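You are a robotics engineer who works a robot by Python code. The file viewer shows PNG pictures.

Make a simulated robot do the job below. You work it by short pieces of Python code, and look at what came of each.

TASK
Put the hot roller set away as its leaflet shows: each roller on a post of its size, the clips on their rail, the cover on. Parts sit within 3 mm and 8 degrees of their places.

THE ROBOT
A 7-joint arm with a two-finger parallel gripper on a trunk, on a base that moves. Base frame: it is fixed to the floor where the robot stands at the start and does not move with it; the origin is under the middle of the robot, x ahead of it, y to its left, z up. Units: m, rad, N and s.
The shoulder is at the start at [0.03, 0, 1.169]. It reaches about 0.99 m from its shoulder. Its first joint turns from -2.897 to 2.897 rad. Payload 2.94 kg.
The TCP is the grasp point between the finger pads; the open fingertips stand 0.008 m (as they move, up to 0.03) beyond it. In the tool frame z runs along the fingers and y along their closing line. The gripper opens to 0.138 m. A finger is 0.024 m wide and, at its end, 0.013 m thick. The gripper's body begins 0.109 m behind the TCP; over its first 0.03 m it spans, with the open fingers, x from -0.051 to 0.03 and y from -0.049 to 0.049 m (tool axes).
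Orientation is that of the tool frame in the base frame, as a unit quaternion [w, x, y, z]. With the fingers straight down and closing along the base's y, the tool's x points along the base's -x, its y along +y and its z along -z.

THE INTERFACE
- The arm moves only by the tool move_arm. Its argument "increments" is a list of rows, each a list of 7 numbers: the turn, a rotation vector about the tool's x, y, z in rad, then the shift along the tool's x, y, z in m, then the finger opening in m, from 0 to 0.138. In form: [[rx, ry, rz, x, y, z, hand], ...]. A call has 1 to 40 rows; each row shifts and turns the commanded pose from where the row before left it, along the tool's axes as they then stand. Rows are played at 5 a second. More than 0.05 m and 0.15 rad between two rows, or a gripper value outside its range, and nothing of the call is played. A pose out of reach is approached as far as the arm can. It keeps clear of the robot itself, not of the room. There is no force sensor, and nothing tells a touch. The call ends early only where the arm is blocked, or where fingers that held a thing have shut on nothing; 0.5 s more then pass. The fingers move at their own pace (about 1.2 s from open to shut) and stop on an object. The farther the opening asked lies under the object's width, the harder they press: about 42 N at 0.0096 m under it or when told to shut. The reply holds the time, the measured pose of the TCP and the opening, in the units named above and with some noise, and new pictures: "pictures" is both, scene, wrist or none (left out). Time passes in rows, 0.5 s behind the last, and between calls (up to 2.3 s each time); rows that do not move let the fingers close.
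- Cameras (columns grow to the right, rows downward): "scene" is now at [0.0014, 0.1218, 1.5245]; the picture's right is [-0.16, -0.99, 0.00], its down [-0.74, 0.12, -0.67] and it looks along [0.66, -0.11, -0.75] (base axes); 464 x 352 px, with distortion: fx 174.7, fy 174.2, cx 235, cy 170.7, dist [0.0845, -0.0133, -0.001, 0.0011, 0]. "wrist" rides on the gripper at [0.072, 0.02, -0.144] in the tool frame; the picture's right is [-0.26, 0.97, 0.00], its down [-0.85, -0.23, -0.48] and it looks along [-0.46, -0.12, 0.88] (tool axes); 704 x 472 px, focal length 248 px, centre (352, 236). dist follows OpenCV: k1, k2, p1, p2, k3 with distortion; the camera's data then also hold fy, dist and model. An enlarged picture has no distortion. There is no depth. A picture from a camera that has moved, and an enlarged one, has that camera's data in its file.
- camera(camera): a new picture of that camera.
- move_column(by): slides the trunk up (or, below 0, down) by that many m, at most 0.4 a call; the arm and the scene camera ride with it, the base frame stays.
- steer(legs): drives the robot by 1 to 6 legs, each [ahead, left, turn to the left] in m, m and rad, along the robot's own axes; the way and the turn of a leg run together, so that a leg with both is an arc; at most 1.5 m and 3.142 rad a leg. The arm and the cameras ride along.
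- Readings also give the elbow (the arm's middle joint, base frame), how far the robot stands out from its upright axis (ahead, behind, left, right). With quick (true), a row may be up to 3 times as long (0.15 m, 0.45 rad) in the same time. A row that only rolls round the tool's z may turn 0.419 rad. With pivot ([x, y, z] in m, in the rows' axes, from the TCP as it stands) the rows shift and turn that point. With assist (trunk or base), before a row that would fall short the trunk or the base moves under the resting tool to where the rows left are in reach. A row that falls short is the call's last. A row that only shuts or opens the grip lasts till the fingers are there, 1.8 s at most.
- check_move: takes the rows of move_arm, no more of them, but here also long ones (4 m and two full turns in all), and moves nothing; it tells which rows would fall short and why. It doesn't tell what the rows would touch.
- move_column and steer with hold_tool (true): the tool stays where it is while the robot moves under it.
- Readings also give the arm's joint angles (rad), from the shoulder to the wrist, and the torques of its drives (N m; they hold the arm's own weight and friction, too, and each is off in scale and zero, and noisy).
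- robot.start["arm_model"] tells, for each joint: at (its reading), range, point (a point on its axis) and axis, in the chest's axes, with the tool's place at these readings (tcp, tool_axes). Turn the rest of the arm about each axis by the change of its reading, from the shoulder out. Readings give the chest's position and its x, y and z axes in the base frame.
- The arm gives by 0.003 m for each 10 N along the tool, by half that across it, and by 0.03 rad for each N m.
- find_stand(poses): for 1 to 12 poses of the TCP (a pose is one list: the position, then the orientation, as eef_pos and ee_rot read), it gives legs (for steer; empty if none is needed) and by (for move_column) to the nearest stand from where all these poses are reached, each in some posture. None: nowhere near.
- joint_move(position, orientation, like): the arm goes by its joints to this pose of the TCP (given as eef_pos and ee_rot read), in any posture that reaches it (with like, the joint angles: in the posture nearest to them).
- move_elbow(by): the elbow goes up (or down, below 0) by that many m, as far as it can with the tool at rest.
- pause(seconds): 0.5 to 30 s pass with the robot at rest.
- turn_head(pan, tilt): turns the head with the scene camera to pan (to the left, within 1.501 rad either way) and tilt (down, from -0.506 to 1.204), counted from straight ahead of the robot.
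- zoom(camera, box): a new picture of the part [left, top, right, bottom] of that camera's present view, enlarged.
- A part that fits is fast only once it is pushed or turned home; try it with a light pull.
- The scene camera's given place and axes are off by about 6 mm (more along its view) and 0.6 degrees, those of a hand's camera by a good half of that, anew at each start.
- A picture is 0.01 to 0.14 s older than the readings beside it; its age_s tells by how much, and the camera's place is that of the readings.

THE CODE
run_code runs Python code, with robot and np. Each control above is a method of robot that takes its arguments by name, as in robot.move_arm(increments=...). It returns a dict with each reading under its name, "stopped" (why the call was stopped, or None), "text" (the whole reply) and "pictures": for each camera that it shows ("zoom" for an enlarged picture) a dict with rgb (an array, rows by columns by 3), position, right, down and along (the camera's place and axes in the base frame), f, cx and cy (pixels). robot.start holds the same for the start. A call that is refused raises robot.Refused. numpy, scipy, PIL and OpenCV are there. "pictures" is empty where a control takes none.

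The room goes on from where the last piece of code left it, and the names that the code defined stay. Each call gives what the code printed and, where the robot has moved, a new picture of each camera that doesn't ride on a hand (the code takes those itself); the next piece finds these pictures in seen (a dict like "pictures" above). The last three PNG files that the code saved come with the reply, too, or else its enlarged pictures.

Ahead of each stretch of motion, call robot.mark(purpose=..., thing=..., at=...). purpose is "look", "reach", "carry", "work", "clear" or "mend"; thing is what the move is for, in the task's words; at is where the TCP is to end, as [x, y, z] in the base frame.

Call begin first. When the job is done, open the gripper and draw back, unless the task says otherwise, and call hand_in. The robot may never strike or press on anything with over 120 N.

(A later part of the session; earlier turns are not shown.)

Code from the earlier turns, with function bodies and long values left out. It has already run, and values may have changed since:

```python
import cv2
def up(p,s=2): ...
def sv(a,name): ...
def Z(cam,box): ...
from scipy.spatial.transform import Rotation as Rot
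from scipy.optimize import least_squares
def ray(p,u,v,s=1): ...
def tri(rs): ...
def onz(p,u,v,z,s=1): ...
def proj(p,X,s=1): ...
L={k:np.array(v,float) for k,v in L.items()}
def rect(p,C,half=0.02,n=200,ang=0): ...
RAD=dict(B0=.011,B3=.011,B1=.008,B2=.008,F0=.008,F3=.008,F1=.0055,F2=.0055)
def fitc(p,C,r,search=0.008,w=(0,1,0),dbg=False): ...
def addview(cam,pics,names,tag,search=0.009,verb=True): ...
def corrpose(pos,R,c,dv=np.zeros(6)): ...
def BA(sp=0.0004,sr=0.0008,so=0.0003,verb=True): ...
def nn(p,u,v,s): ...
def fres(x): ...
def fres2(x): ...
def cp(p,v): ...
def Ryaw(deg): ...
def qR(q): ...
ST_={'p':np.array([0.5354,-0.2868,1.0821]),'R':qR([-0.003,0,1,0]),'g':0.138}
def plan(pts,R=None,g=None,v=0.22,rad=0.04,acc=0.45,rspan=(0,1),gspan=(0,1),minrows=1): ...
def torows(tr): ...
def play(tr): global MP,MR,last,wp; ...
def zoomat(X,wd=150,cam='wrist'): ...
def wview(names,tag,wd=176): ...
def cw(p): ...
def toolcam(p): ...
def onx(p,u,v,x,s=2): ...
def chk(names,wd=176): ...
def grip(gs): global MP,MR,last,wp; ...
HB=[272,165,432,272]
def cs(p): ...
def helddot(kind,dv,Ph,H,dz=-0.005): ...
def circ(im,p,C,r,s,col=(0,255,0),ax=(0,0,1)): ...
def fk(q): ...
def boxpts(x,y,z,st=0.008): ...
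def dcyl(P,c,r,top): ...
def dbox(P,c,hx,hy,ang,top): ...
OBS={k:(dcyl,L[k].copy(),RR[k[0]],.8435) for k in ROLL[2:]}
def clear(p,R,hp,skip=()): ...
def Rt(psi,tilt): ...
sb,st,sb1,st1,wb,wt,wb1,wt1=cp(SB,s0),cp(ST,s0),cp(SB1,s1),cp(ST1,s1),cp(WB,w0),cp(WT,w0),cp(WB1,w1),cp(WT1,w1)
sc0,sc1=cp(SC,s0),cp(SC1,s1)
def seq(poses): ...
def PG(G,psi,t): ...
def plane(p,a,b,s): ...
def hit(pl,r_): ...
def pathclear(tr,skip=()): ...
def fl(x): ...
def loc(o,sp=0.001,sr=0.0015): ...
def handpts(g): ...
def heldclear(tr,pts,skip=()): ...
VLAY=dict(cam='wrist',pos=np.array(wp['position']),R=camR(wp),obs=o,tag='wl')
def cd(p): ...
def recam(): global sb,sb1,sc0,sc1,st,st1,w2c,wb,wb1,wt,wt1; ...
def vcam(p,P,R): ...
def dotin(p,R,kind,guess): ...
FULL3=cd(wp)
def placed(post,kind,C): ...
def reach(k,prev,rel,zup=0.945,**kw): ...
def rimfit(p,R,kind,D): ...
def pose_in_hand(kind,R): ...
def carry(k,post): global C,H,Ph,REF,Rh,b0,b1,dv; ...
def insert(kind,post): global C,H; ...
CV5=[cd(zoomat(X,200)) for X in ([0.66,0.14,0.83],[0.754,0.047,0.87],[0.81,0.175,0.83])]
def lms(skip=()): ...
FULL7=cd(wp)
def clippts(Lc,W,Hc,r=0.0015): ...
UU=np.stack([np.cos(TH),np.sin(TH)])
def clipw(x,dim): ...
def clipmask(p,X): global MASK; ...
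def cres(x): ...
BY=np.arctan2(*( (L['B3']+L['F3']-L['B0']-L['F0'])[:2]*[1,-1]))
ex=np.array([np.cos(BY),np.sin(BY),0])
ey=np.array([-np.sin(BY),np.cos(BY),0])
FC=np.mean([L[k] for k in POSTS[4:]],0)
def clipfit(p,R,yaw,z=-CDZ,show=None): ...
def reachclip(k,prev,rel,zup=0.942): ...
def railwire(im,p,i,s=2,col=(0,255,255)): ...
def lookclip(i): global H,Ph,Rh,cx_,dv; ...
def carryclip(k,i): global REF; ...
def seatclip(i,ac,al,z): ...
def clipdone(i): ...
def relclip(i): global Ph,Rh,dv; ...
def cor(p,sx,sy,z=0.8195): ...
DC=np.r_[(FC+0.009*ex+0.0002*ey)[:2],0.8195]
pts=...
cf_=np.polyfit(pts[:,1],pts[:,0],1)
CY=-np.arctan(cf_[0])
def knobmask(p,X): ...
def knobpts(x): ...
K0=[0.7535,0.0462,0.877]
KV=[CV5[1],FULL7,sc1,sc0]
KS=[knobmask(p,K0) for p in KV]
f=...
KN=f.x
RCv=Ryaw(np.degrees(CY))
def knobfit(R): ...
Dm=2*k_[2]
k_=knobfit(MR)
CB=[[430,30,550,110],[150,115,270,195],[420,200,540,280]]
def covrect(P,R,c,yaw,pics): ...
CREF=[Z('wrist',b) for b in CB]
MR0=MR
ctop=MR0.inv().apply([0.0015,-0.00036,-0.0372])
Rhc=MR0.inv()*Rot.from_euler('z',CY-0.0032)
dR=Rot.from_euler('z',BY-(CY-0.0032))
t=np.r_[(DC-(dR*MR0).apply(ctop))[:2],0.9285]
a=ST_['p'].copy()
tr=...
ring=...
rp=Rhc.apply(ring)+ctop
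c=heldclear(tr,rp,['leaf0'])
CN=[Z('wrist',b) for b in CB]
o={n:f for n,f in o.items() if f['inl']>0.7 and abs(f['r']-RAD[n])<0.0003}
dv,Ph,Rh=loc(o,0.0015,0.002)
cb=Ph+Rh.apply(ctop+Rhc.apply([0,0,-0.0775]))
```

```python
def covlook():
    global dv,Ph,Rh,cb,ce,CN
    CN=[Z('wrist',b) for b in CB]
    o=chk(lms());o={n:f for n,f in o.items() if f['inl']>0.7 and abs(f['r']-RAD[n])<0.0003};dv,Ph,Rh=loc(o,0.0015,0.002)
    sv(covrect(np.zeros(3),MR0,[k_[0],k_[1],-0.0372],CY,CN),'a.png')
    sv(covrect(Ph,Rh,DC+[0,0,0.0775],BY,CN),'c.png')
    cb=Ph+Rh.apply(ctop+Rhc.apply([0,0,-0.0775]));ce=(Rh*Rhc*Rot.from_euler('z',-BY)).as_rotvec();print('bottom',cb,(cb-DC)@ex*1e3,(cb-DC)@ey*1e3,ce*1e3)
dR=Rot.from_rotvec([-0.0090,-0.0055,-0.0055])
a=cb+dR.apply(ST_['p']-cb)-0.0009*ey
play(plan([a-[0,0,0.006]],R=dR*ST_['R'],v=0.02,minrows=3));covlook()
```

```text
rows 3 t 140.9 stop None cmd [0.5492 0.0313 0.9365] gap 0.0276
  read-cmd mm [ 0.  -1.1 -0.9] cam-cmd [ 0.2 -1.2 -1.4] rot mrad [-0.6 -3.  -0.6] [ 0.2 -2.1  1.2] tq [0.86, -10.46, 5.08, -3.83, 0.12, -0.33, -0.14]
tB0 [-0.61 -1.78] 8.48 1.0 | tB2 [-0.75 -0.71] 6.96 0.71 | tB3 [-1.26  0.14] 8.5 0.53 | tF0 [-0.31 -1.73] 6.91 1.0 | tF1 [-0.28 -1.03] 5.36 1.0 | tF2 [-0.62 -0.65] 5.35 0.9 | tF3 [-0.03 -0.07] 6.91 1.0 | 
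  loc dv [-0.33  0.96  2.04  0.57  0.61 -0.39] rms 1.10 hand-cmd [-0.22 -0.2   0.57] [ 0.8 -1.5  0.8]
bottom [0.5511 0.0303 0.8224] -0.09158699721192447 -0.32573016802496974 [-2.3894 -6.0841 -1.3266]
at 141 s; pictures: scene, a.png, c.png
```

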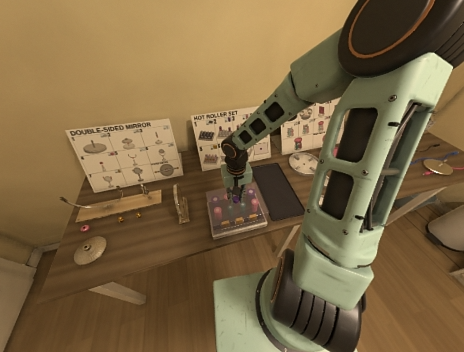

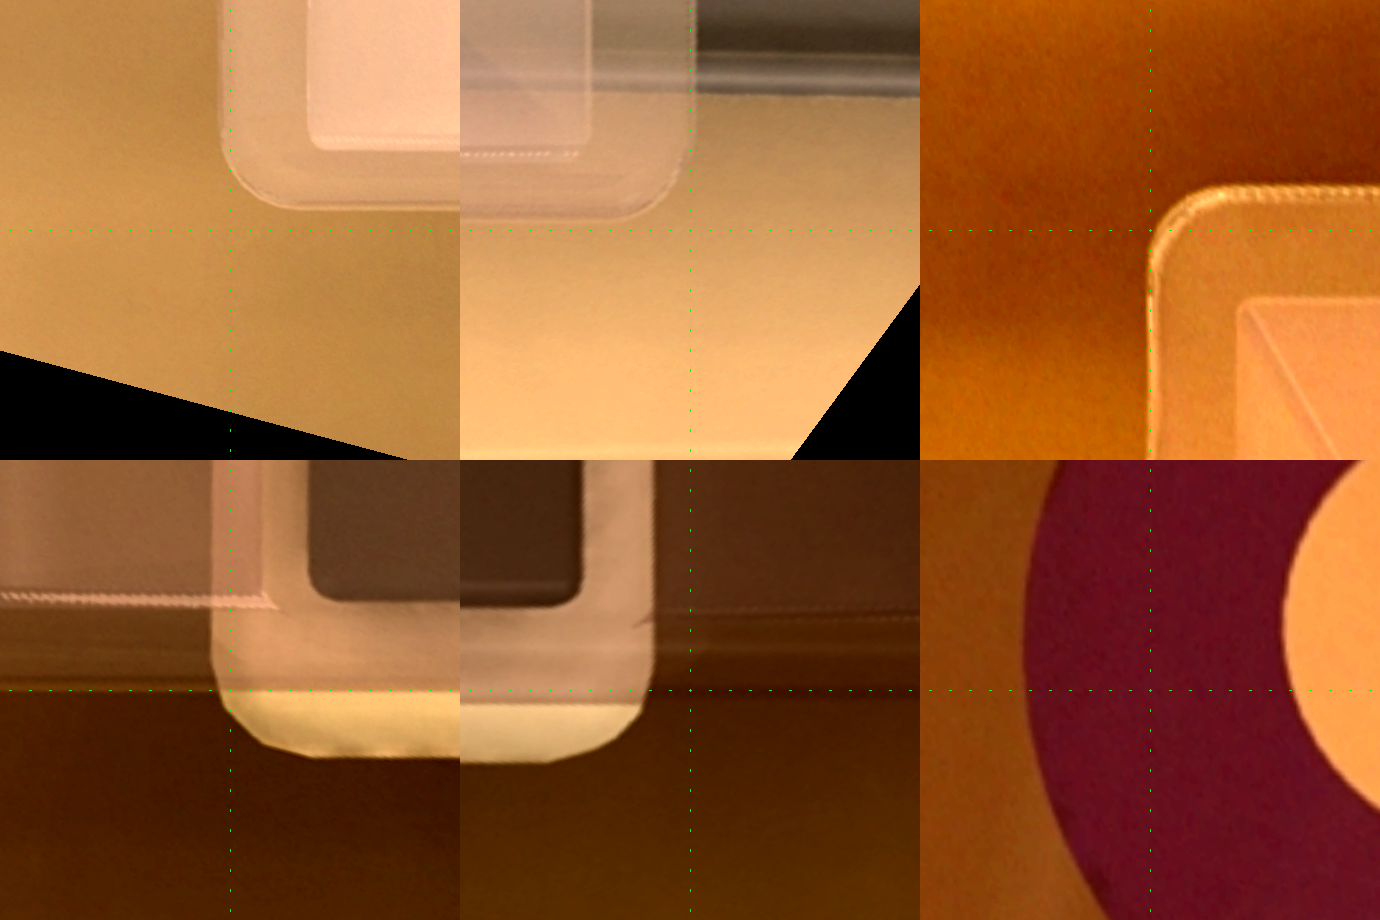

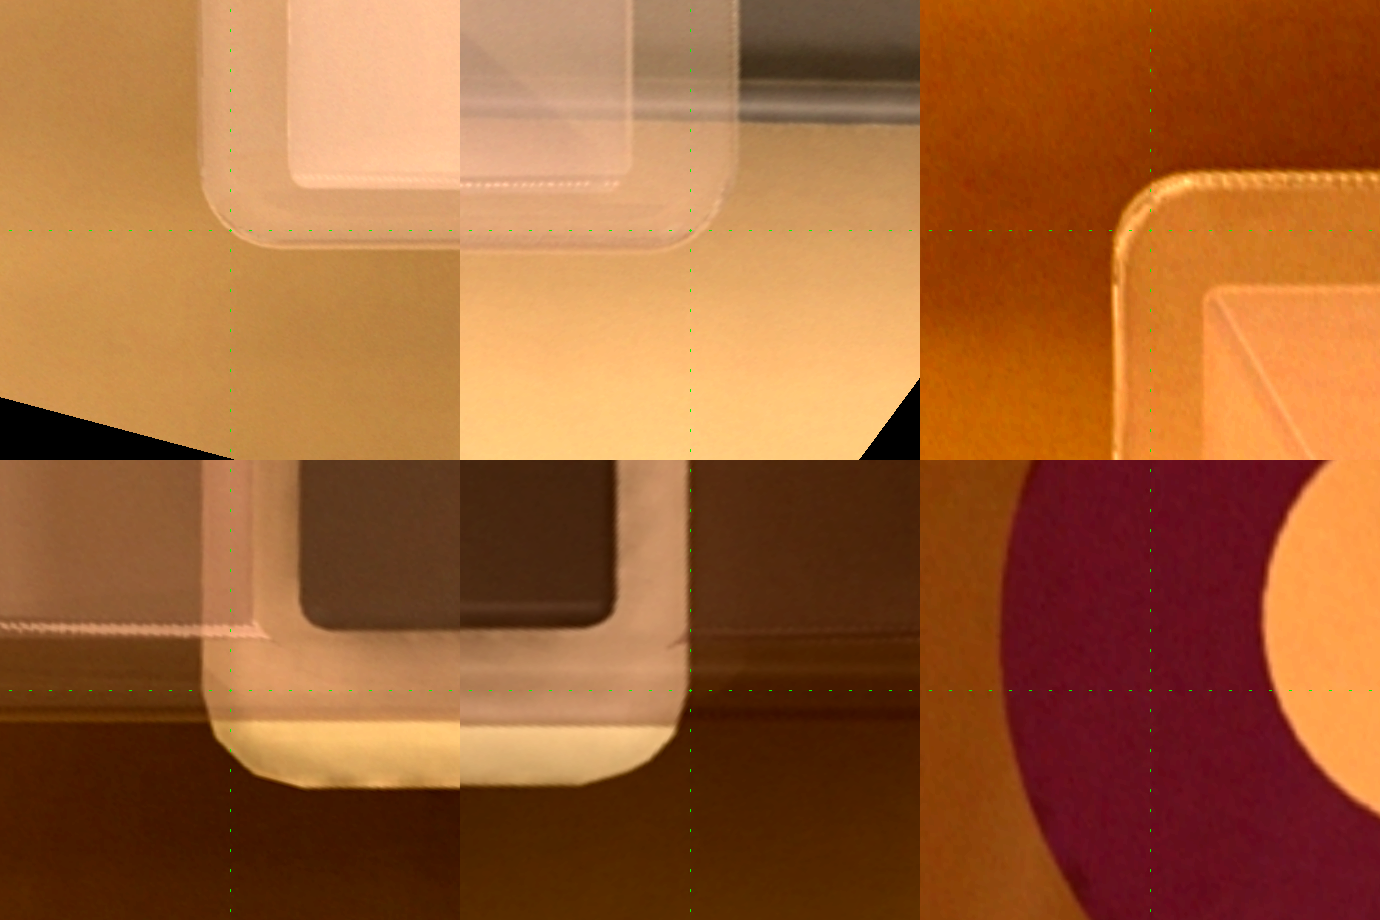

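```python
a=ST_['p']+0.0004*ey
play(plan([a-[0,0,0.0105]],v=0.02,minrows=4));covlook()
SZ=cs(Z('scene',[200,172,280,242]));sv(up(SZ,3),'b.png')
```

```text
rows 4 t 141.9 stop None cmd [0.5491 0.0317 0.926 ] gap 0.0276
  read-cmd mm [-0.1 -0.6  0.8] cam-cmd [1.6 0.3 1.5] rot mrad [ 1.3 -0.9 -0.6] [ 2.6 -0.7  0.7] tq [0.39, -8.98, 4.65, -2.81, 0.17, -0.41, -0.27]
tB0 [1.07 0.43] 8.53 1.0 | tB2 [1.02 0.94] 6.95 0.62 | tF0 [1.07 0.48] 6.95 1.0 | tF1 [1.13 0.87] 5.38 0.78 | tF2 [0.85 0.9 ] 5.39 0.67 | tF3 [1.44 1.11] 6.96 1.0 | 
  loc dv [-1.39 -0.9   0.81  0.93  0.63 -0.98] rms 0.76 hand-cmd [ 0.15 -0.53  2.2 ] [ 3.6 -0.1 -0.3]
bottom [0.5513 0.0307 0.8135] 0.11123821204220485 0.031270475316452544 [ 0.3709 -4.7076 -2.4214]
at 142 s; pictures: scene, a.png, c.png, b.png
```

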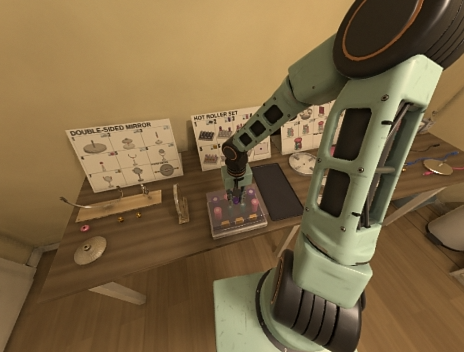

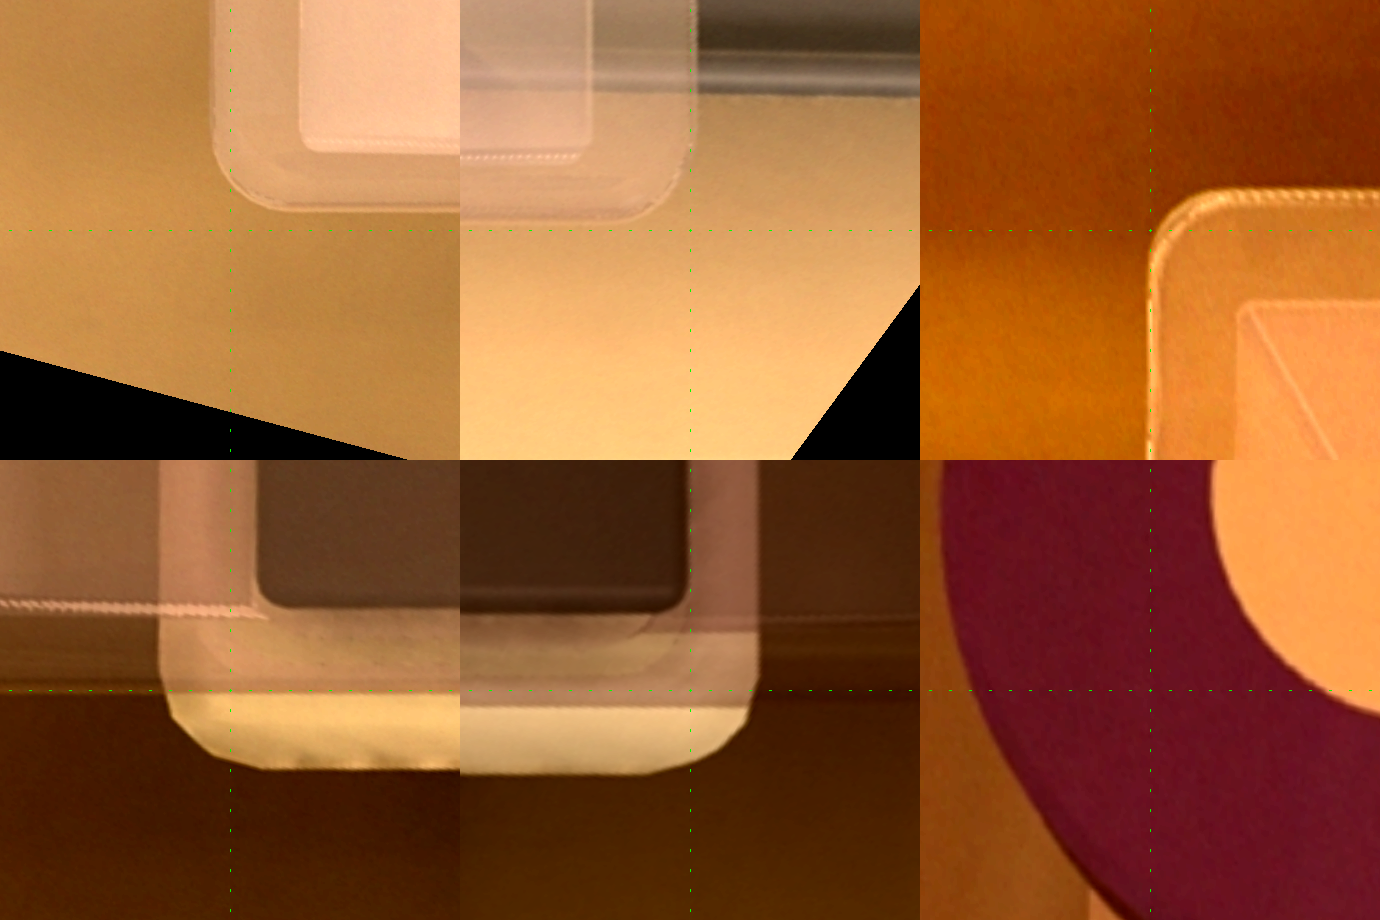

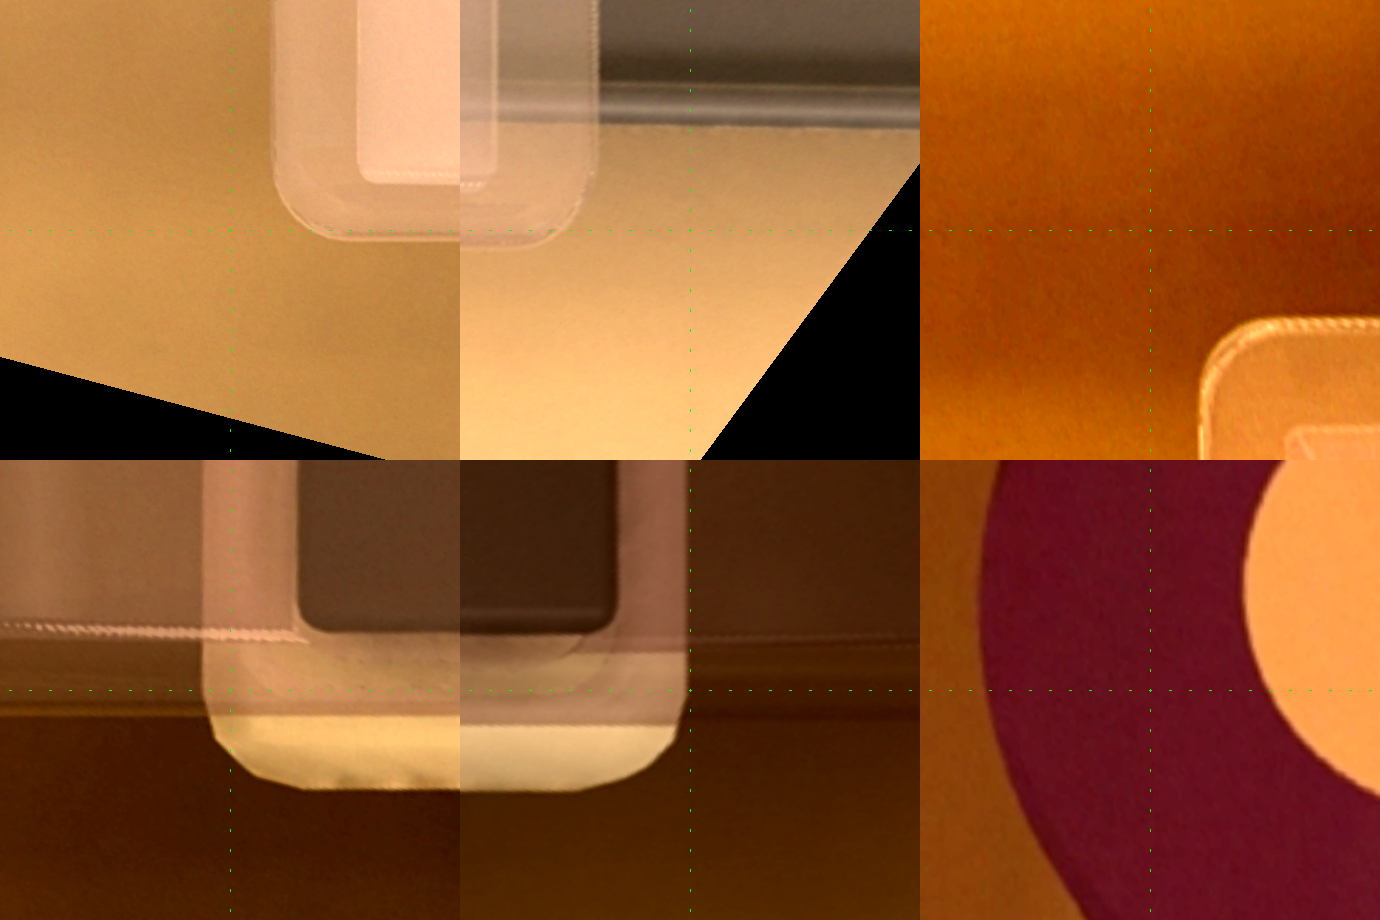

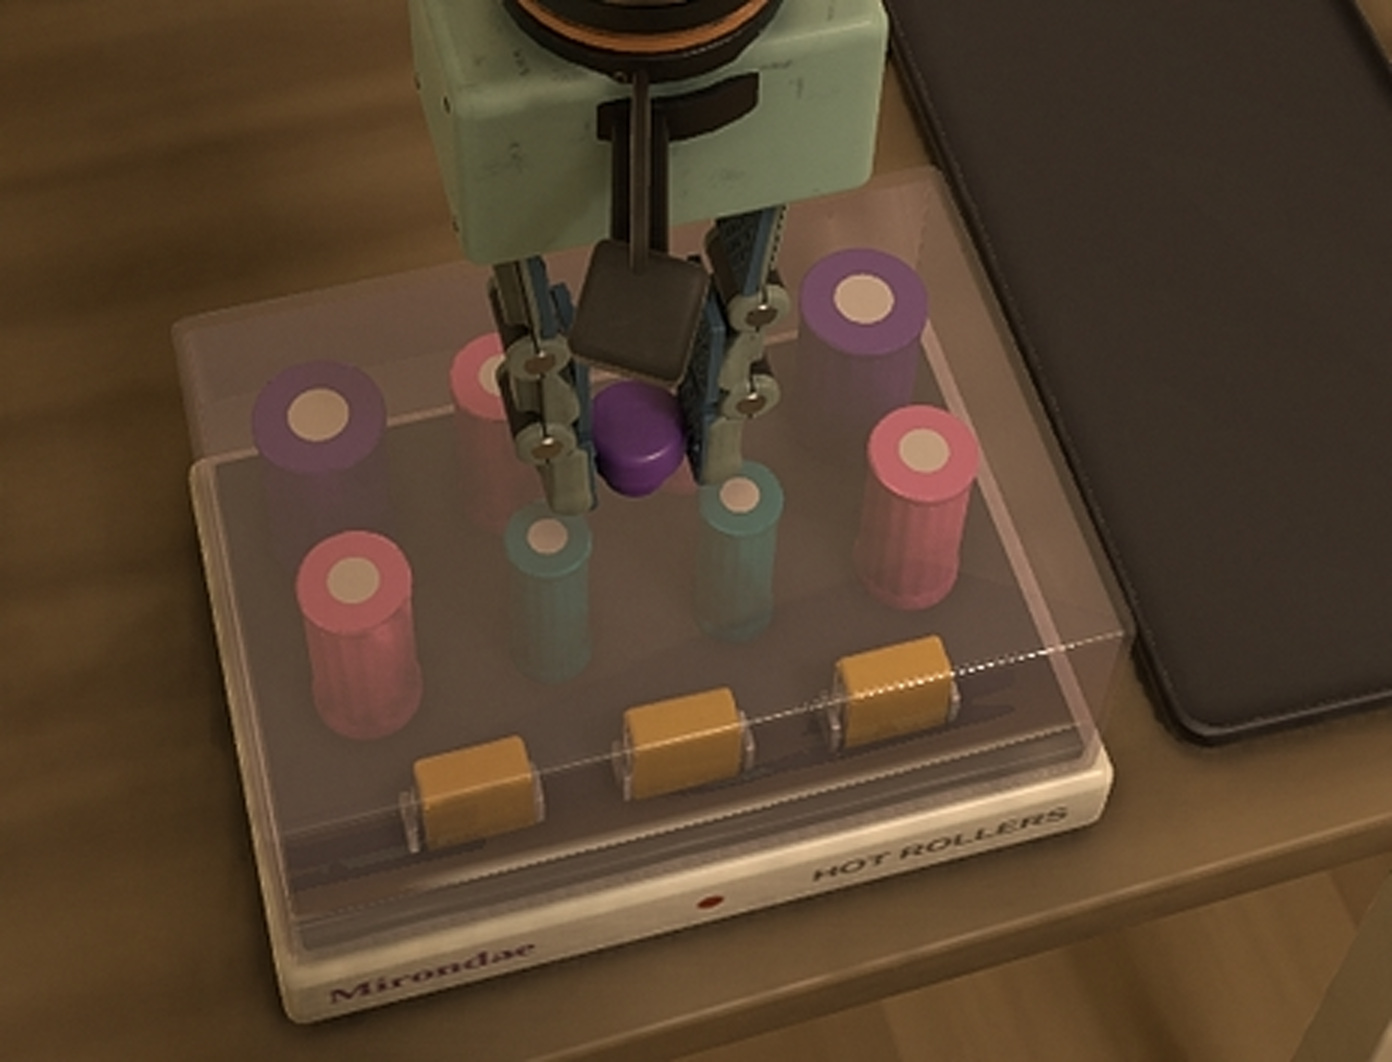

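```python
print('ledge z',*tri([ray(sb,1274,684,3),ray(sb1,1220,686,3),ray(wb1,276,409,2)]))
robot.mark(purpose='work',thing='cover',at=fl(ST_['p']))
play(plan([ST_['p']-[0,0,0.003]],v=0.01,minrows=2));covlook()
```

```text
ledge z [ 0.486  -0.0878  0.8142] [0.0002, 0.0002, 0.0001]
rows 2 t 142.5 stop None cmd [0.5491 0.0317 0.923 ] gap 0.0276
  read-cmd mm [-0.2 -0.6  3.7] cam-cmd [1.6 0.4 4.4] rot mrad [ 1.4 -2.9 -0.6] [ 2.3 -1.9  0.7] tq [-0.62, -7.09, 3.44, -1.95, -0.04, -0.69, -0.01]
tB0 [1.06 0.47] 8.53 1.0 | tB2 [1.03 0.96] 6.96 0.61 | tF0 [1.06 0.53] 6.95 1.0 | tF1 [1.12 0.91] 5.38 0.78 | tF2 [0.84 0.94] 5.4 0.67 | tF3 [1.43 1.14] 6.96 1.0 | 
  loc dv [-1.38 -0.93  0.8   0.92  0.61 -0.96] rms 0.75 hand-cmd [ 0.12 -0.51  5.18] [ 3.2 -1.3 -0.3]
bottom [0.5514 0.0307 0.8135] 0.217294454192737 0.0027741537211357446 [ 0.0525 -5.8729 -2.4213]
at 143 s; pictures: scene, a.png, c.png
```

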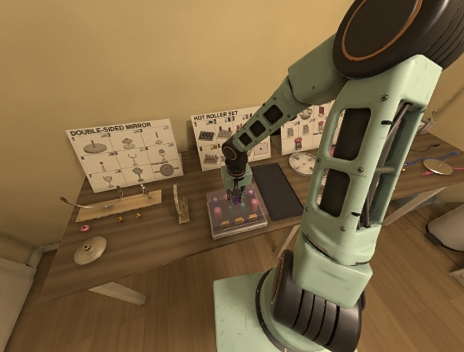

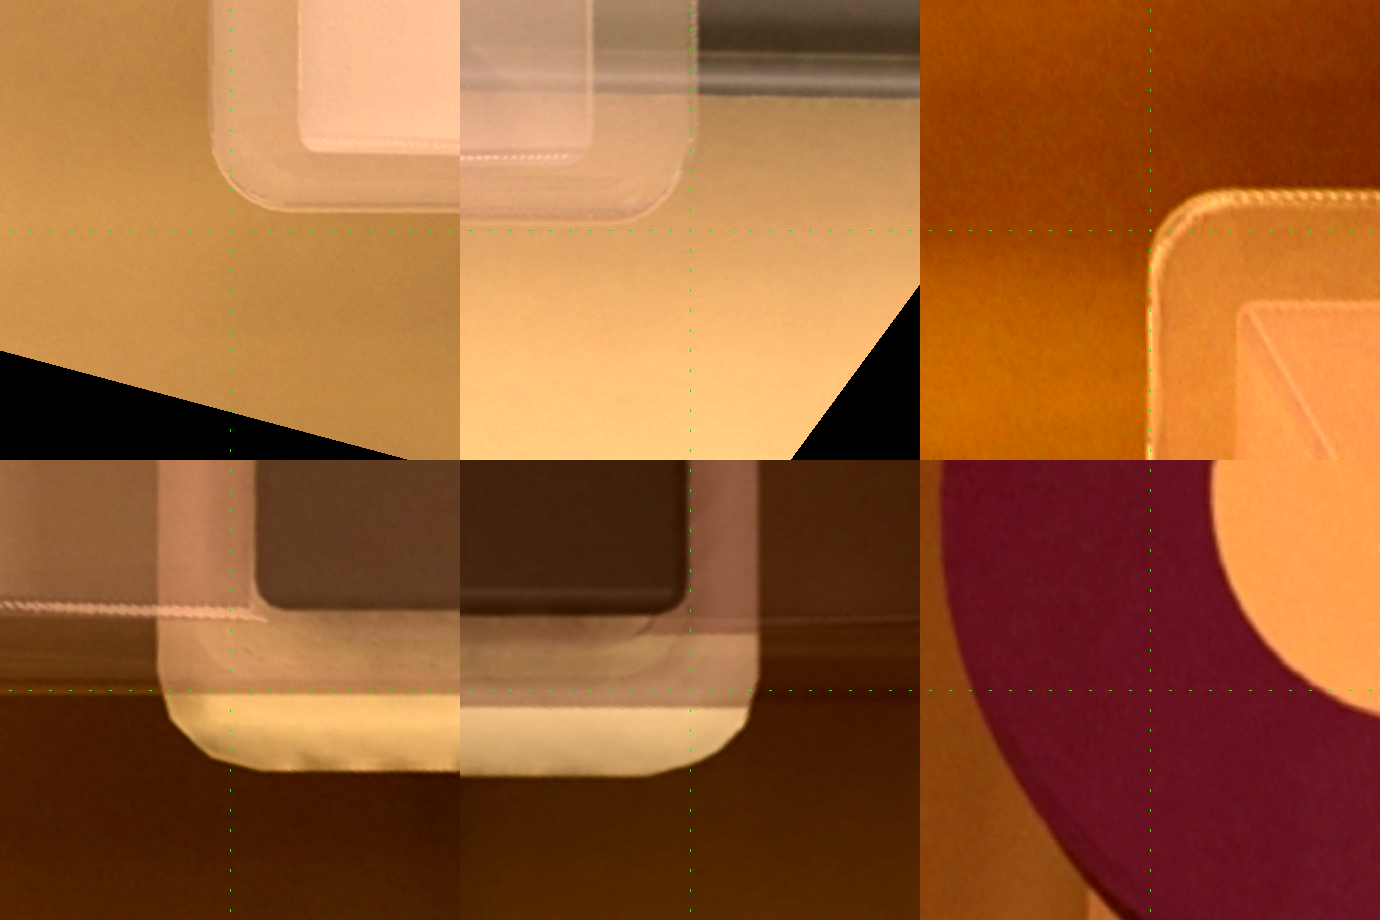

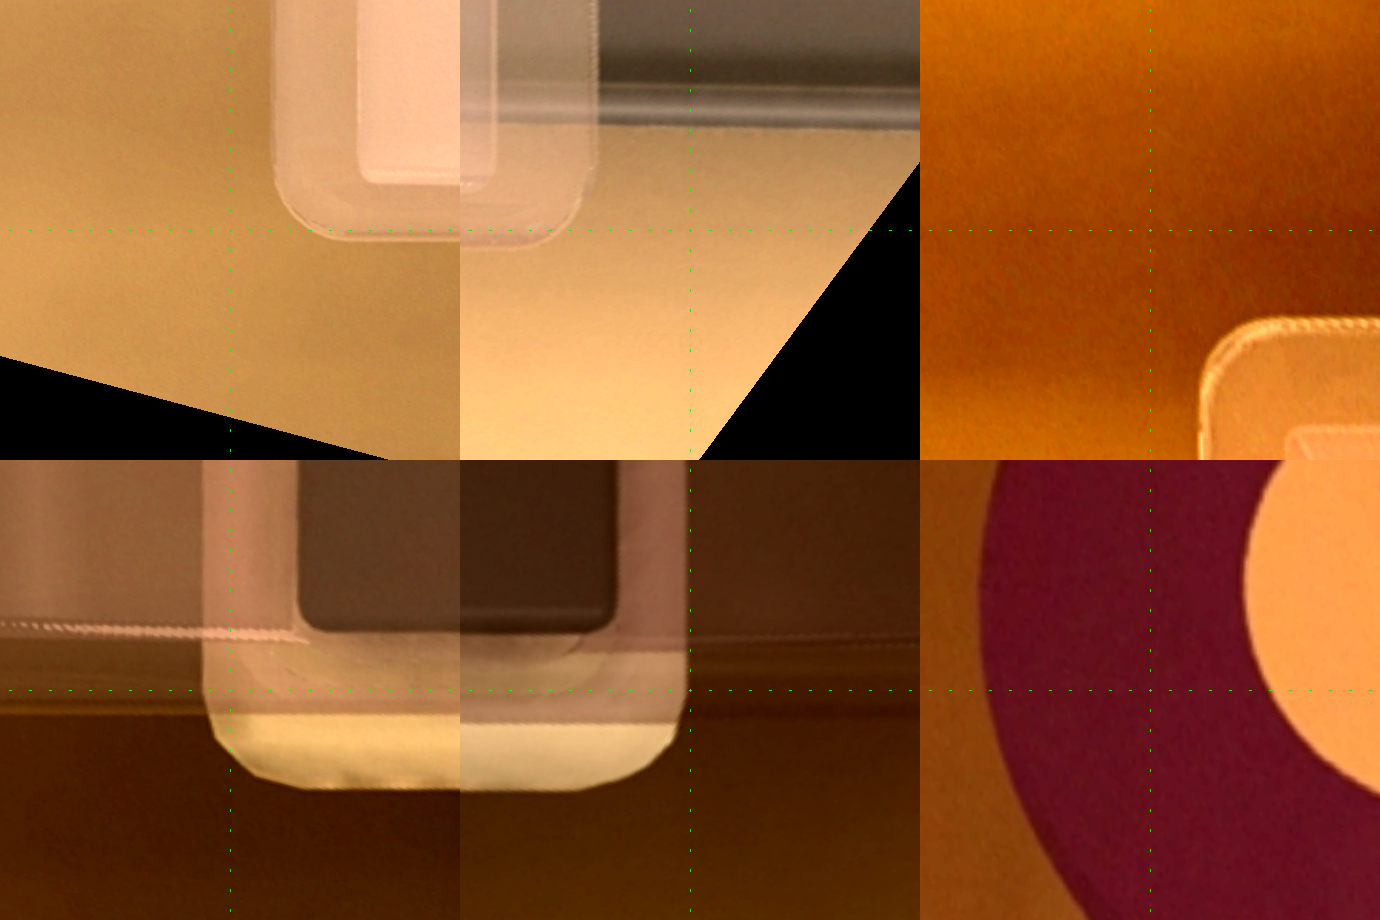

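```python
end=np.array([0.53,0.0,1.04])
robot.mark(purpose='clear',thing='cover',at=fl(end))
play(plan([ST_['p']+[0,0,0.0044]],v=0.03))
grip([0.05])
a=ST_['p'].copy()
play(plan([a+[0,0,0.06],end],g=0.10,v=0.13,rad=0.025,gspan=(0.2,1)))
o=chk(lms());o={n:f for n,f in o.items() if f['inl']>0.6 and abs(f['r']-RAD[n])<0.0003};dv,Ph,Rh=loc(o,0.0015,0.002)
for n_,f in o.items():
    p=cd(zoomat(L[n_]));f=fitc(p,L[n_],RAD[n_]);Cc=p['position']+(f['C']-p['position'])*RAD[n_]/f['r'];print(n_,((Cc-np.r_[L[n_[1:]][:2],0.882])*1e3).round(1))
def wire(p,s):
    im=up(p,s)
    for z in (0.8135,0.891):
        P=np.array([np.r_[DC[:2],z]+sx*0.0805*ex+sy*0.1155*ey for sx,sy in ((1,1),(1,-1),(-1,-1),(-1,1))])
        for i in range(4):
            for u in np.linspace(0,1,25):
                uv=proj(p,P[i]*(1-u)+P[(i+1)%4]*u,s);cv2.circle(im,(int(uv[0]),int(uv[1])),1,(0,255,0),-1)
    return im
sv(wire(cs(Z('scene',[200,172,280,242])),3),'a.png');sv(wire(cd(zoomat(DC+[0,0,0.04],300)),2),'b.png')
sv(up(Z('scene',[50,85,290,275]),3),'c.png')
```

```text
rows 2 t 143.2 stop None cmd [0.5491 0.0317 0.9274] gap 0.0276
  read-cmd mm [-0.2 -0.6 -0.7] cam-cmd [-1.4 -0.6 -0.3] rot mrad [ 1.3 -0.9 -0.6] [ 2.  -0.  -1.3] tq [0.69, -9.97, 5.11, -3.27, 0.21, -0.13, -0.19]
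t 144.0 stop None gap 0.0494 read-cmd [-0.4 -0.6 -0.7] cam-cmd [-1.5 -0.6 -0.3] [ 2.   0.3 -0.9] [0.5, -10.8, 5.17, -3.01, 0.13, -0.23, -0.15]
rows 7 t 145.9 stop None cmd [0.53 0.   1.04] gap 0.0997
  read-cmd mm [ 0.7  0.3 -0.3] cam-cmd [ 1.4 -0.8 -0.7] rot mrad [5.2 1.3 1.4] [3.8 2.7 0.2] tq [0.72, -4.68, 2.75, -5.46, 0.2, -0.17, -0.13]
tB1 [ 0.19 -0.87] 6.97 1.0 | tB2 [ 0.31 -0.67] 6.96 1.0 | tB3 [-0.2  -0.26] 8.57 1.0 | tF0 [ 0.35 -1.07] 6.96 1.0 | tF1 [ 0.4  -0.69] 5.4 1.0 | tF2 [ 0.11 -0.68] 5.42 1.0 | tF3 [ 0.7  -0.49] 6.98 1.0 | 
  loc dv [-0.78  0.68  1.16  0.01 -0.21 -0.29] rms 1.14 hand-cmd [ 0.62 -0.15  0.45] [ 3.8  2.5 -0.1]
tB1 [-0.5 -0.1  1.2]
tB2 [-0.3  0.1  1.5]
tB3 [-0.9  0.3  1.4]
tF0 [-0.1 -0.3  1. ]
tF1 [-0.1  0.2  1. ]
tF2 [-0.6 -0.2  0.7]
tF3 [0.1 0.4 1.4]
at 146 s; pictures: scene, a.png, b.png, c.png
```

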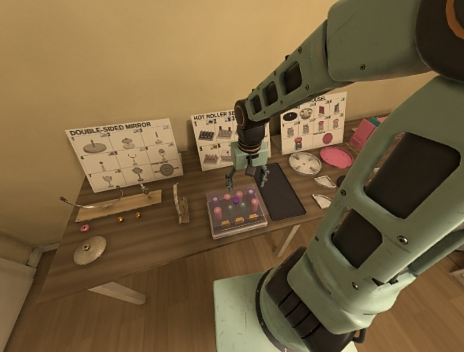

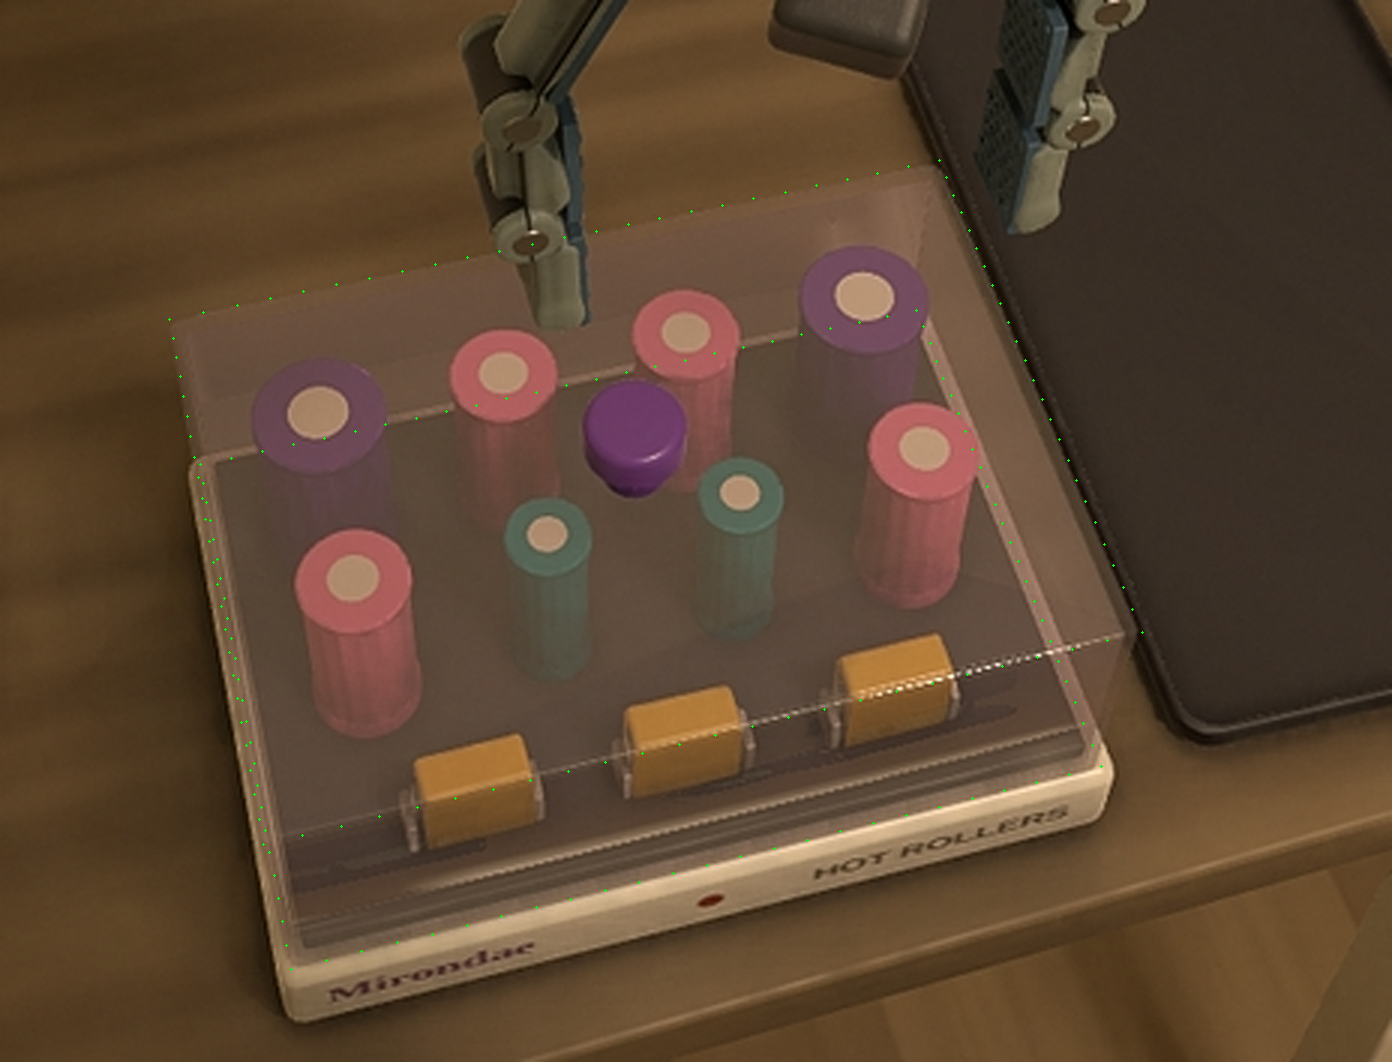

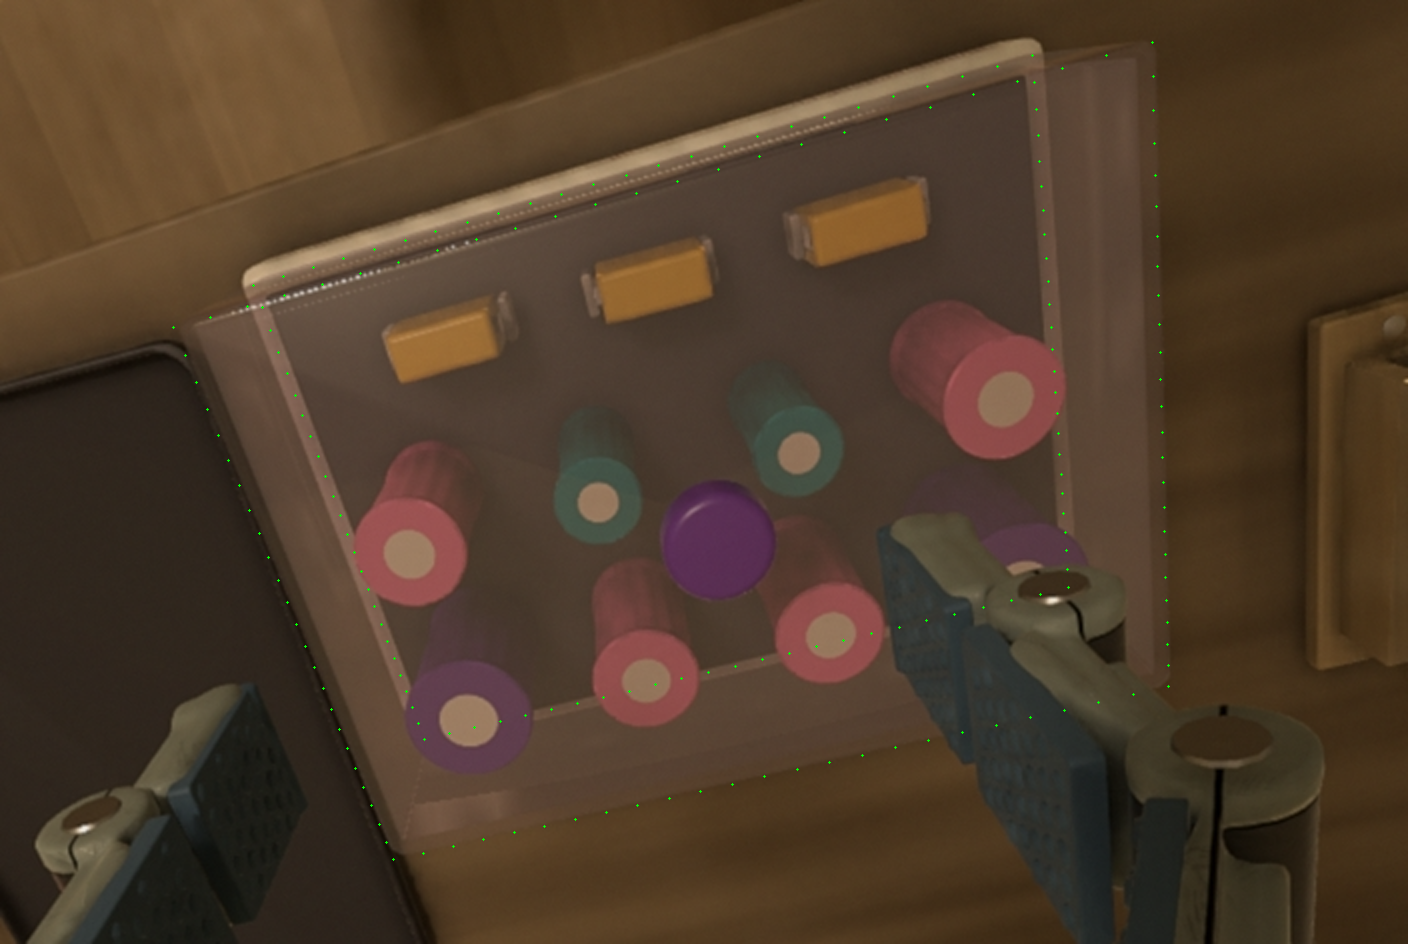

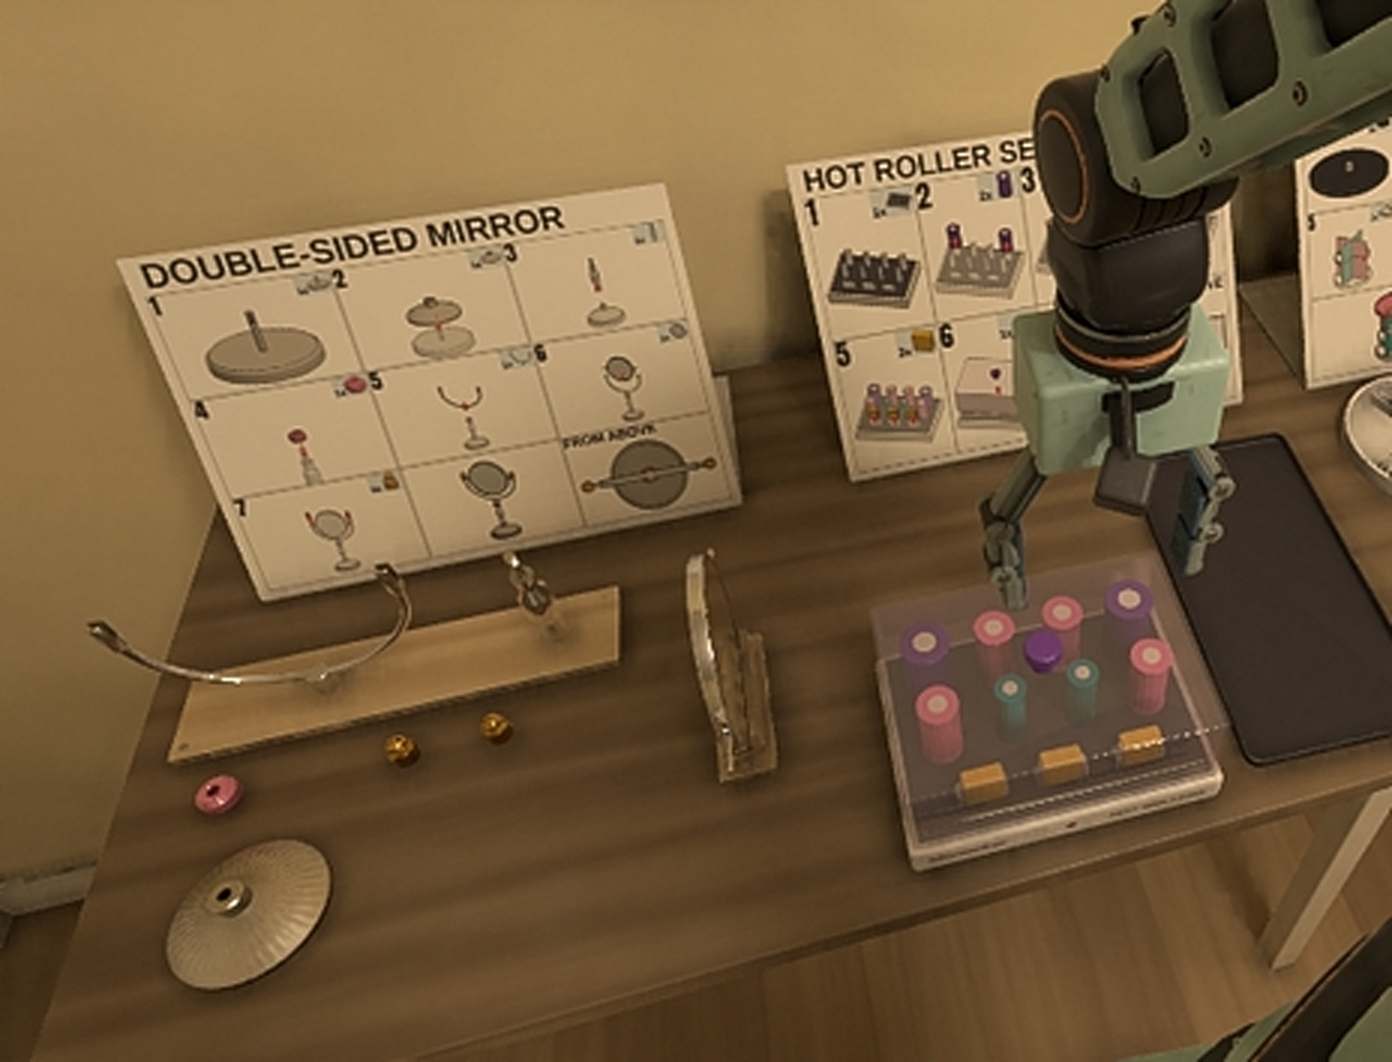

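Request:
hand_in()

```text
Handed in.
```

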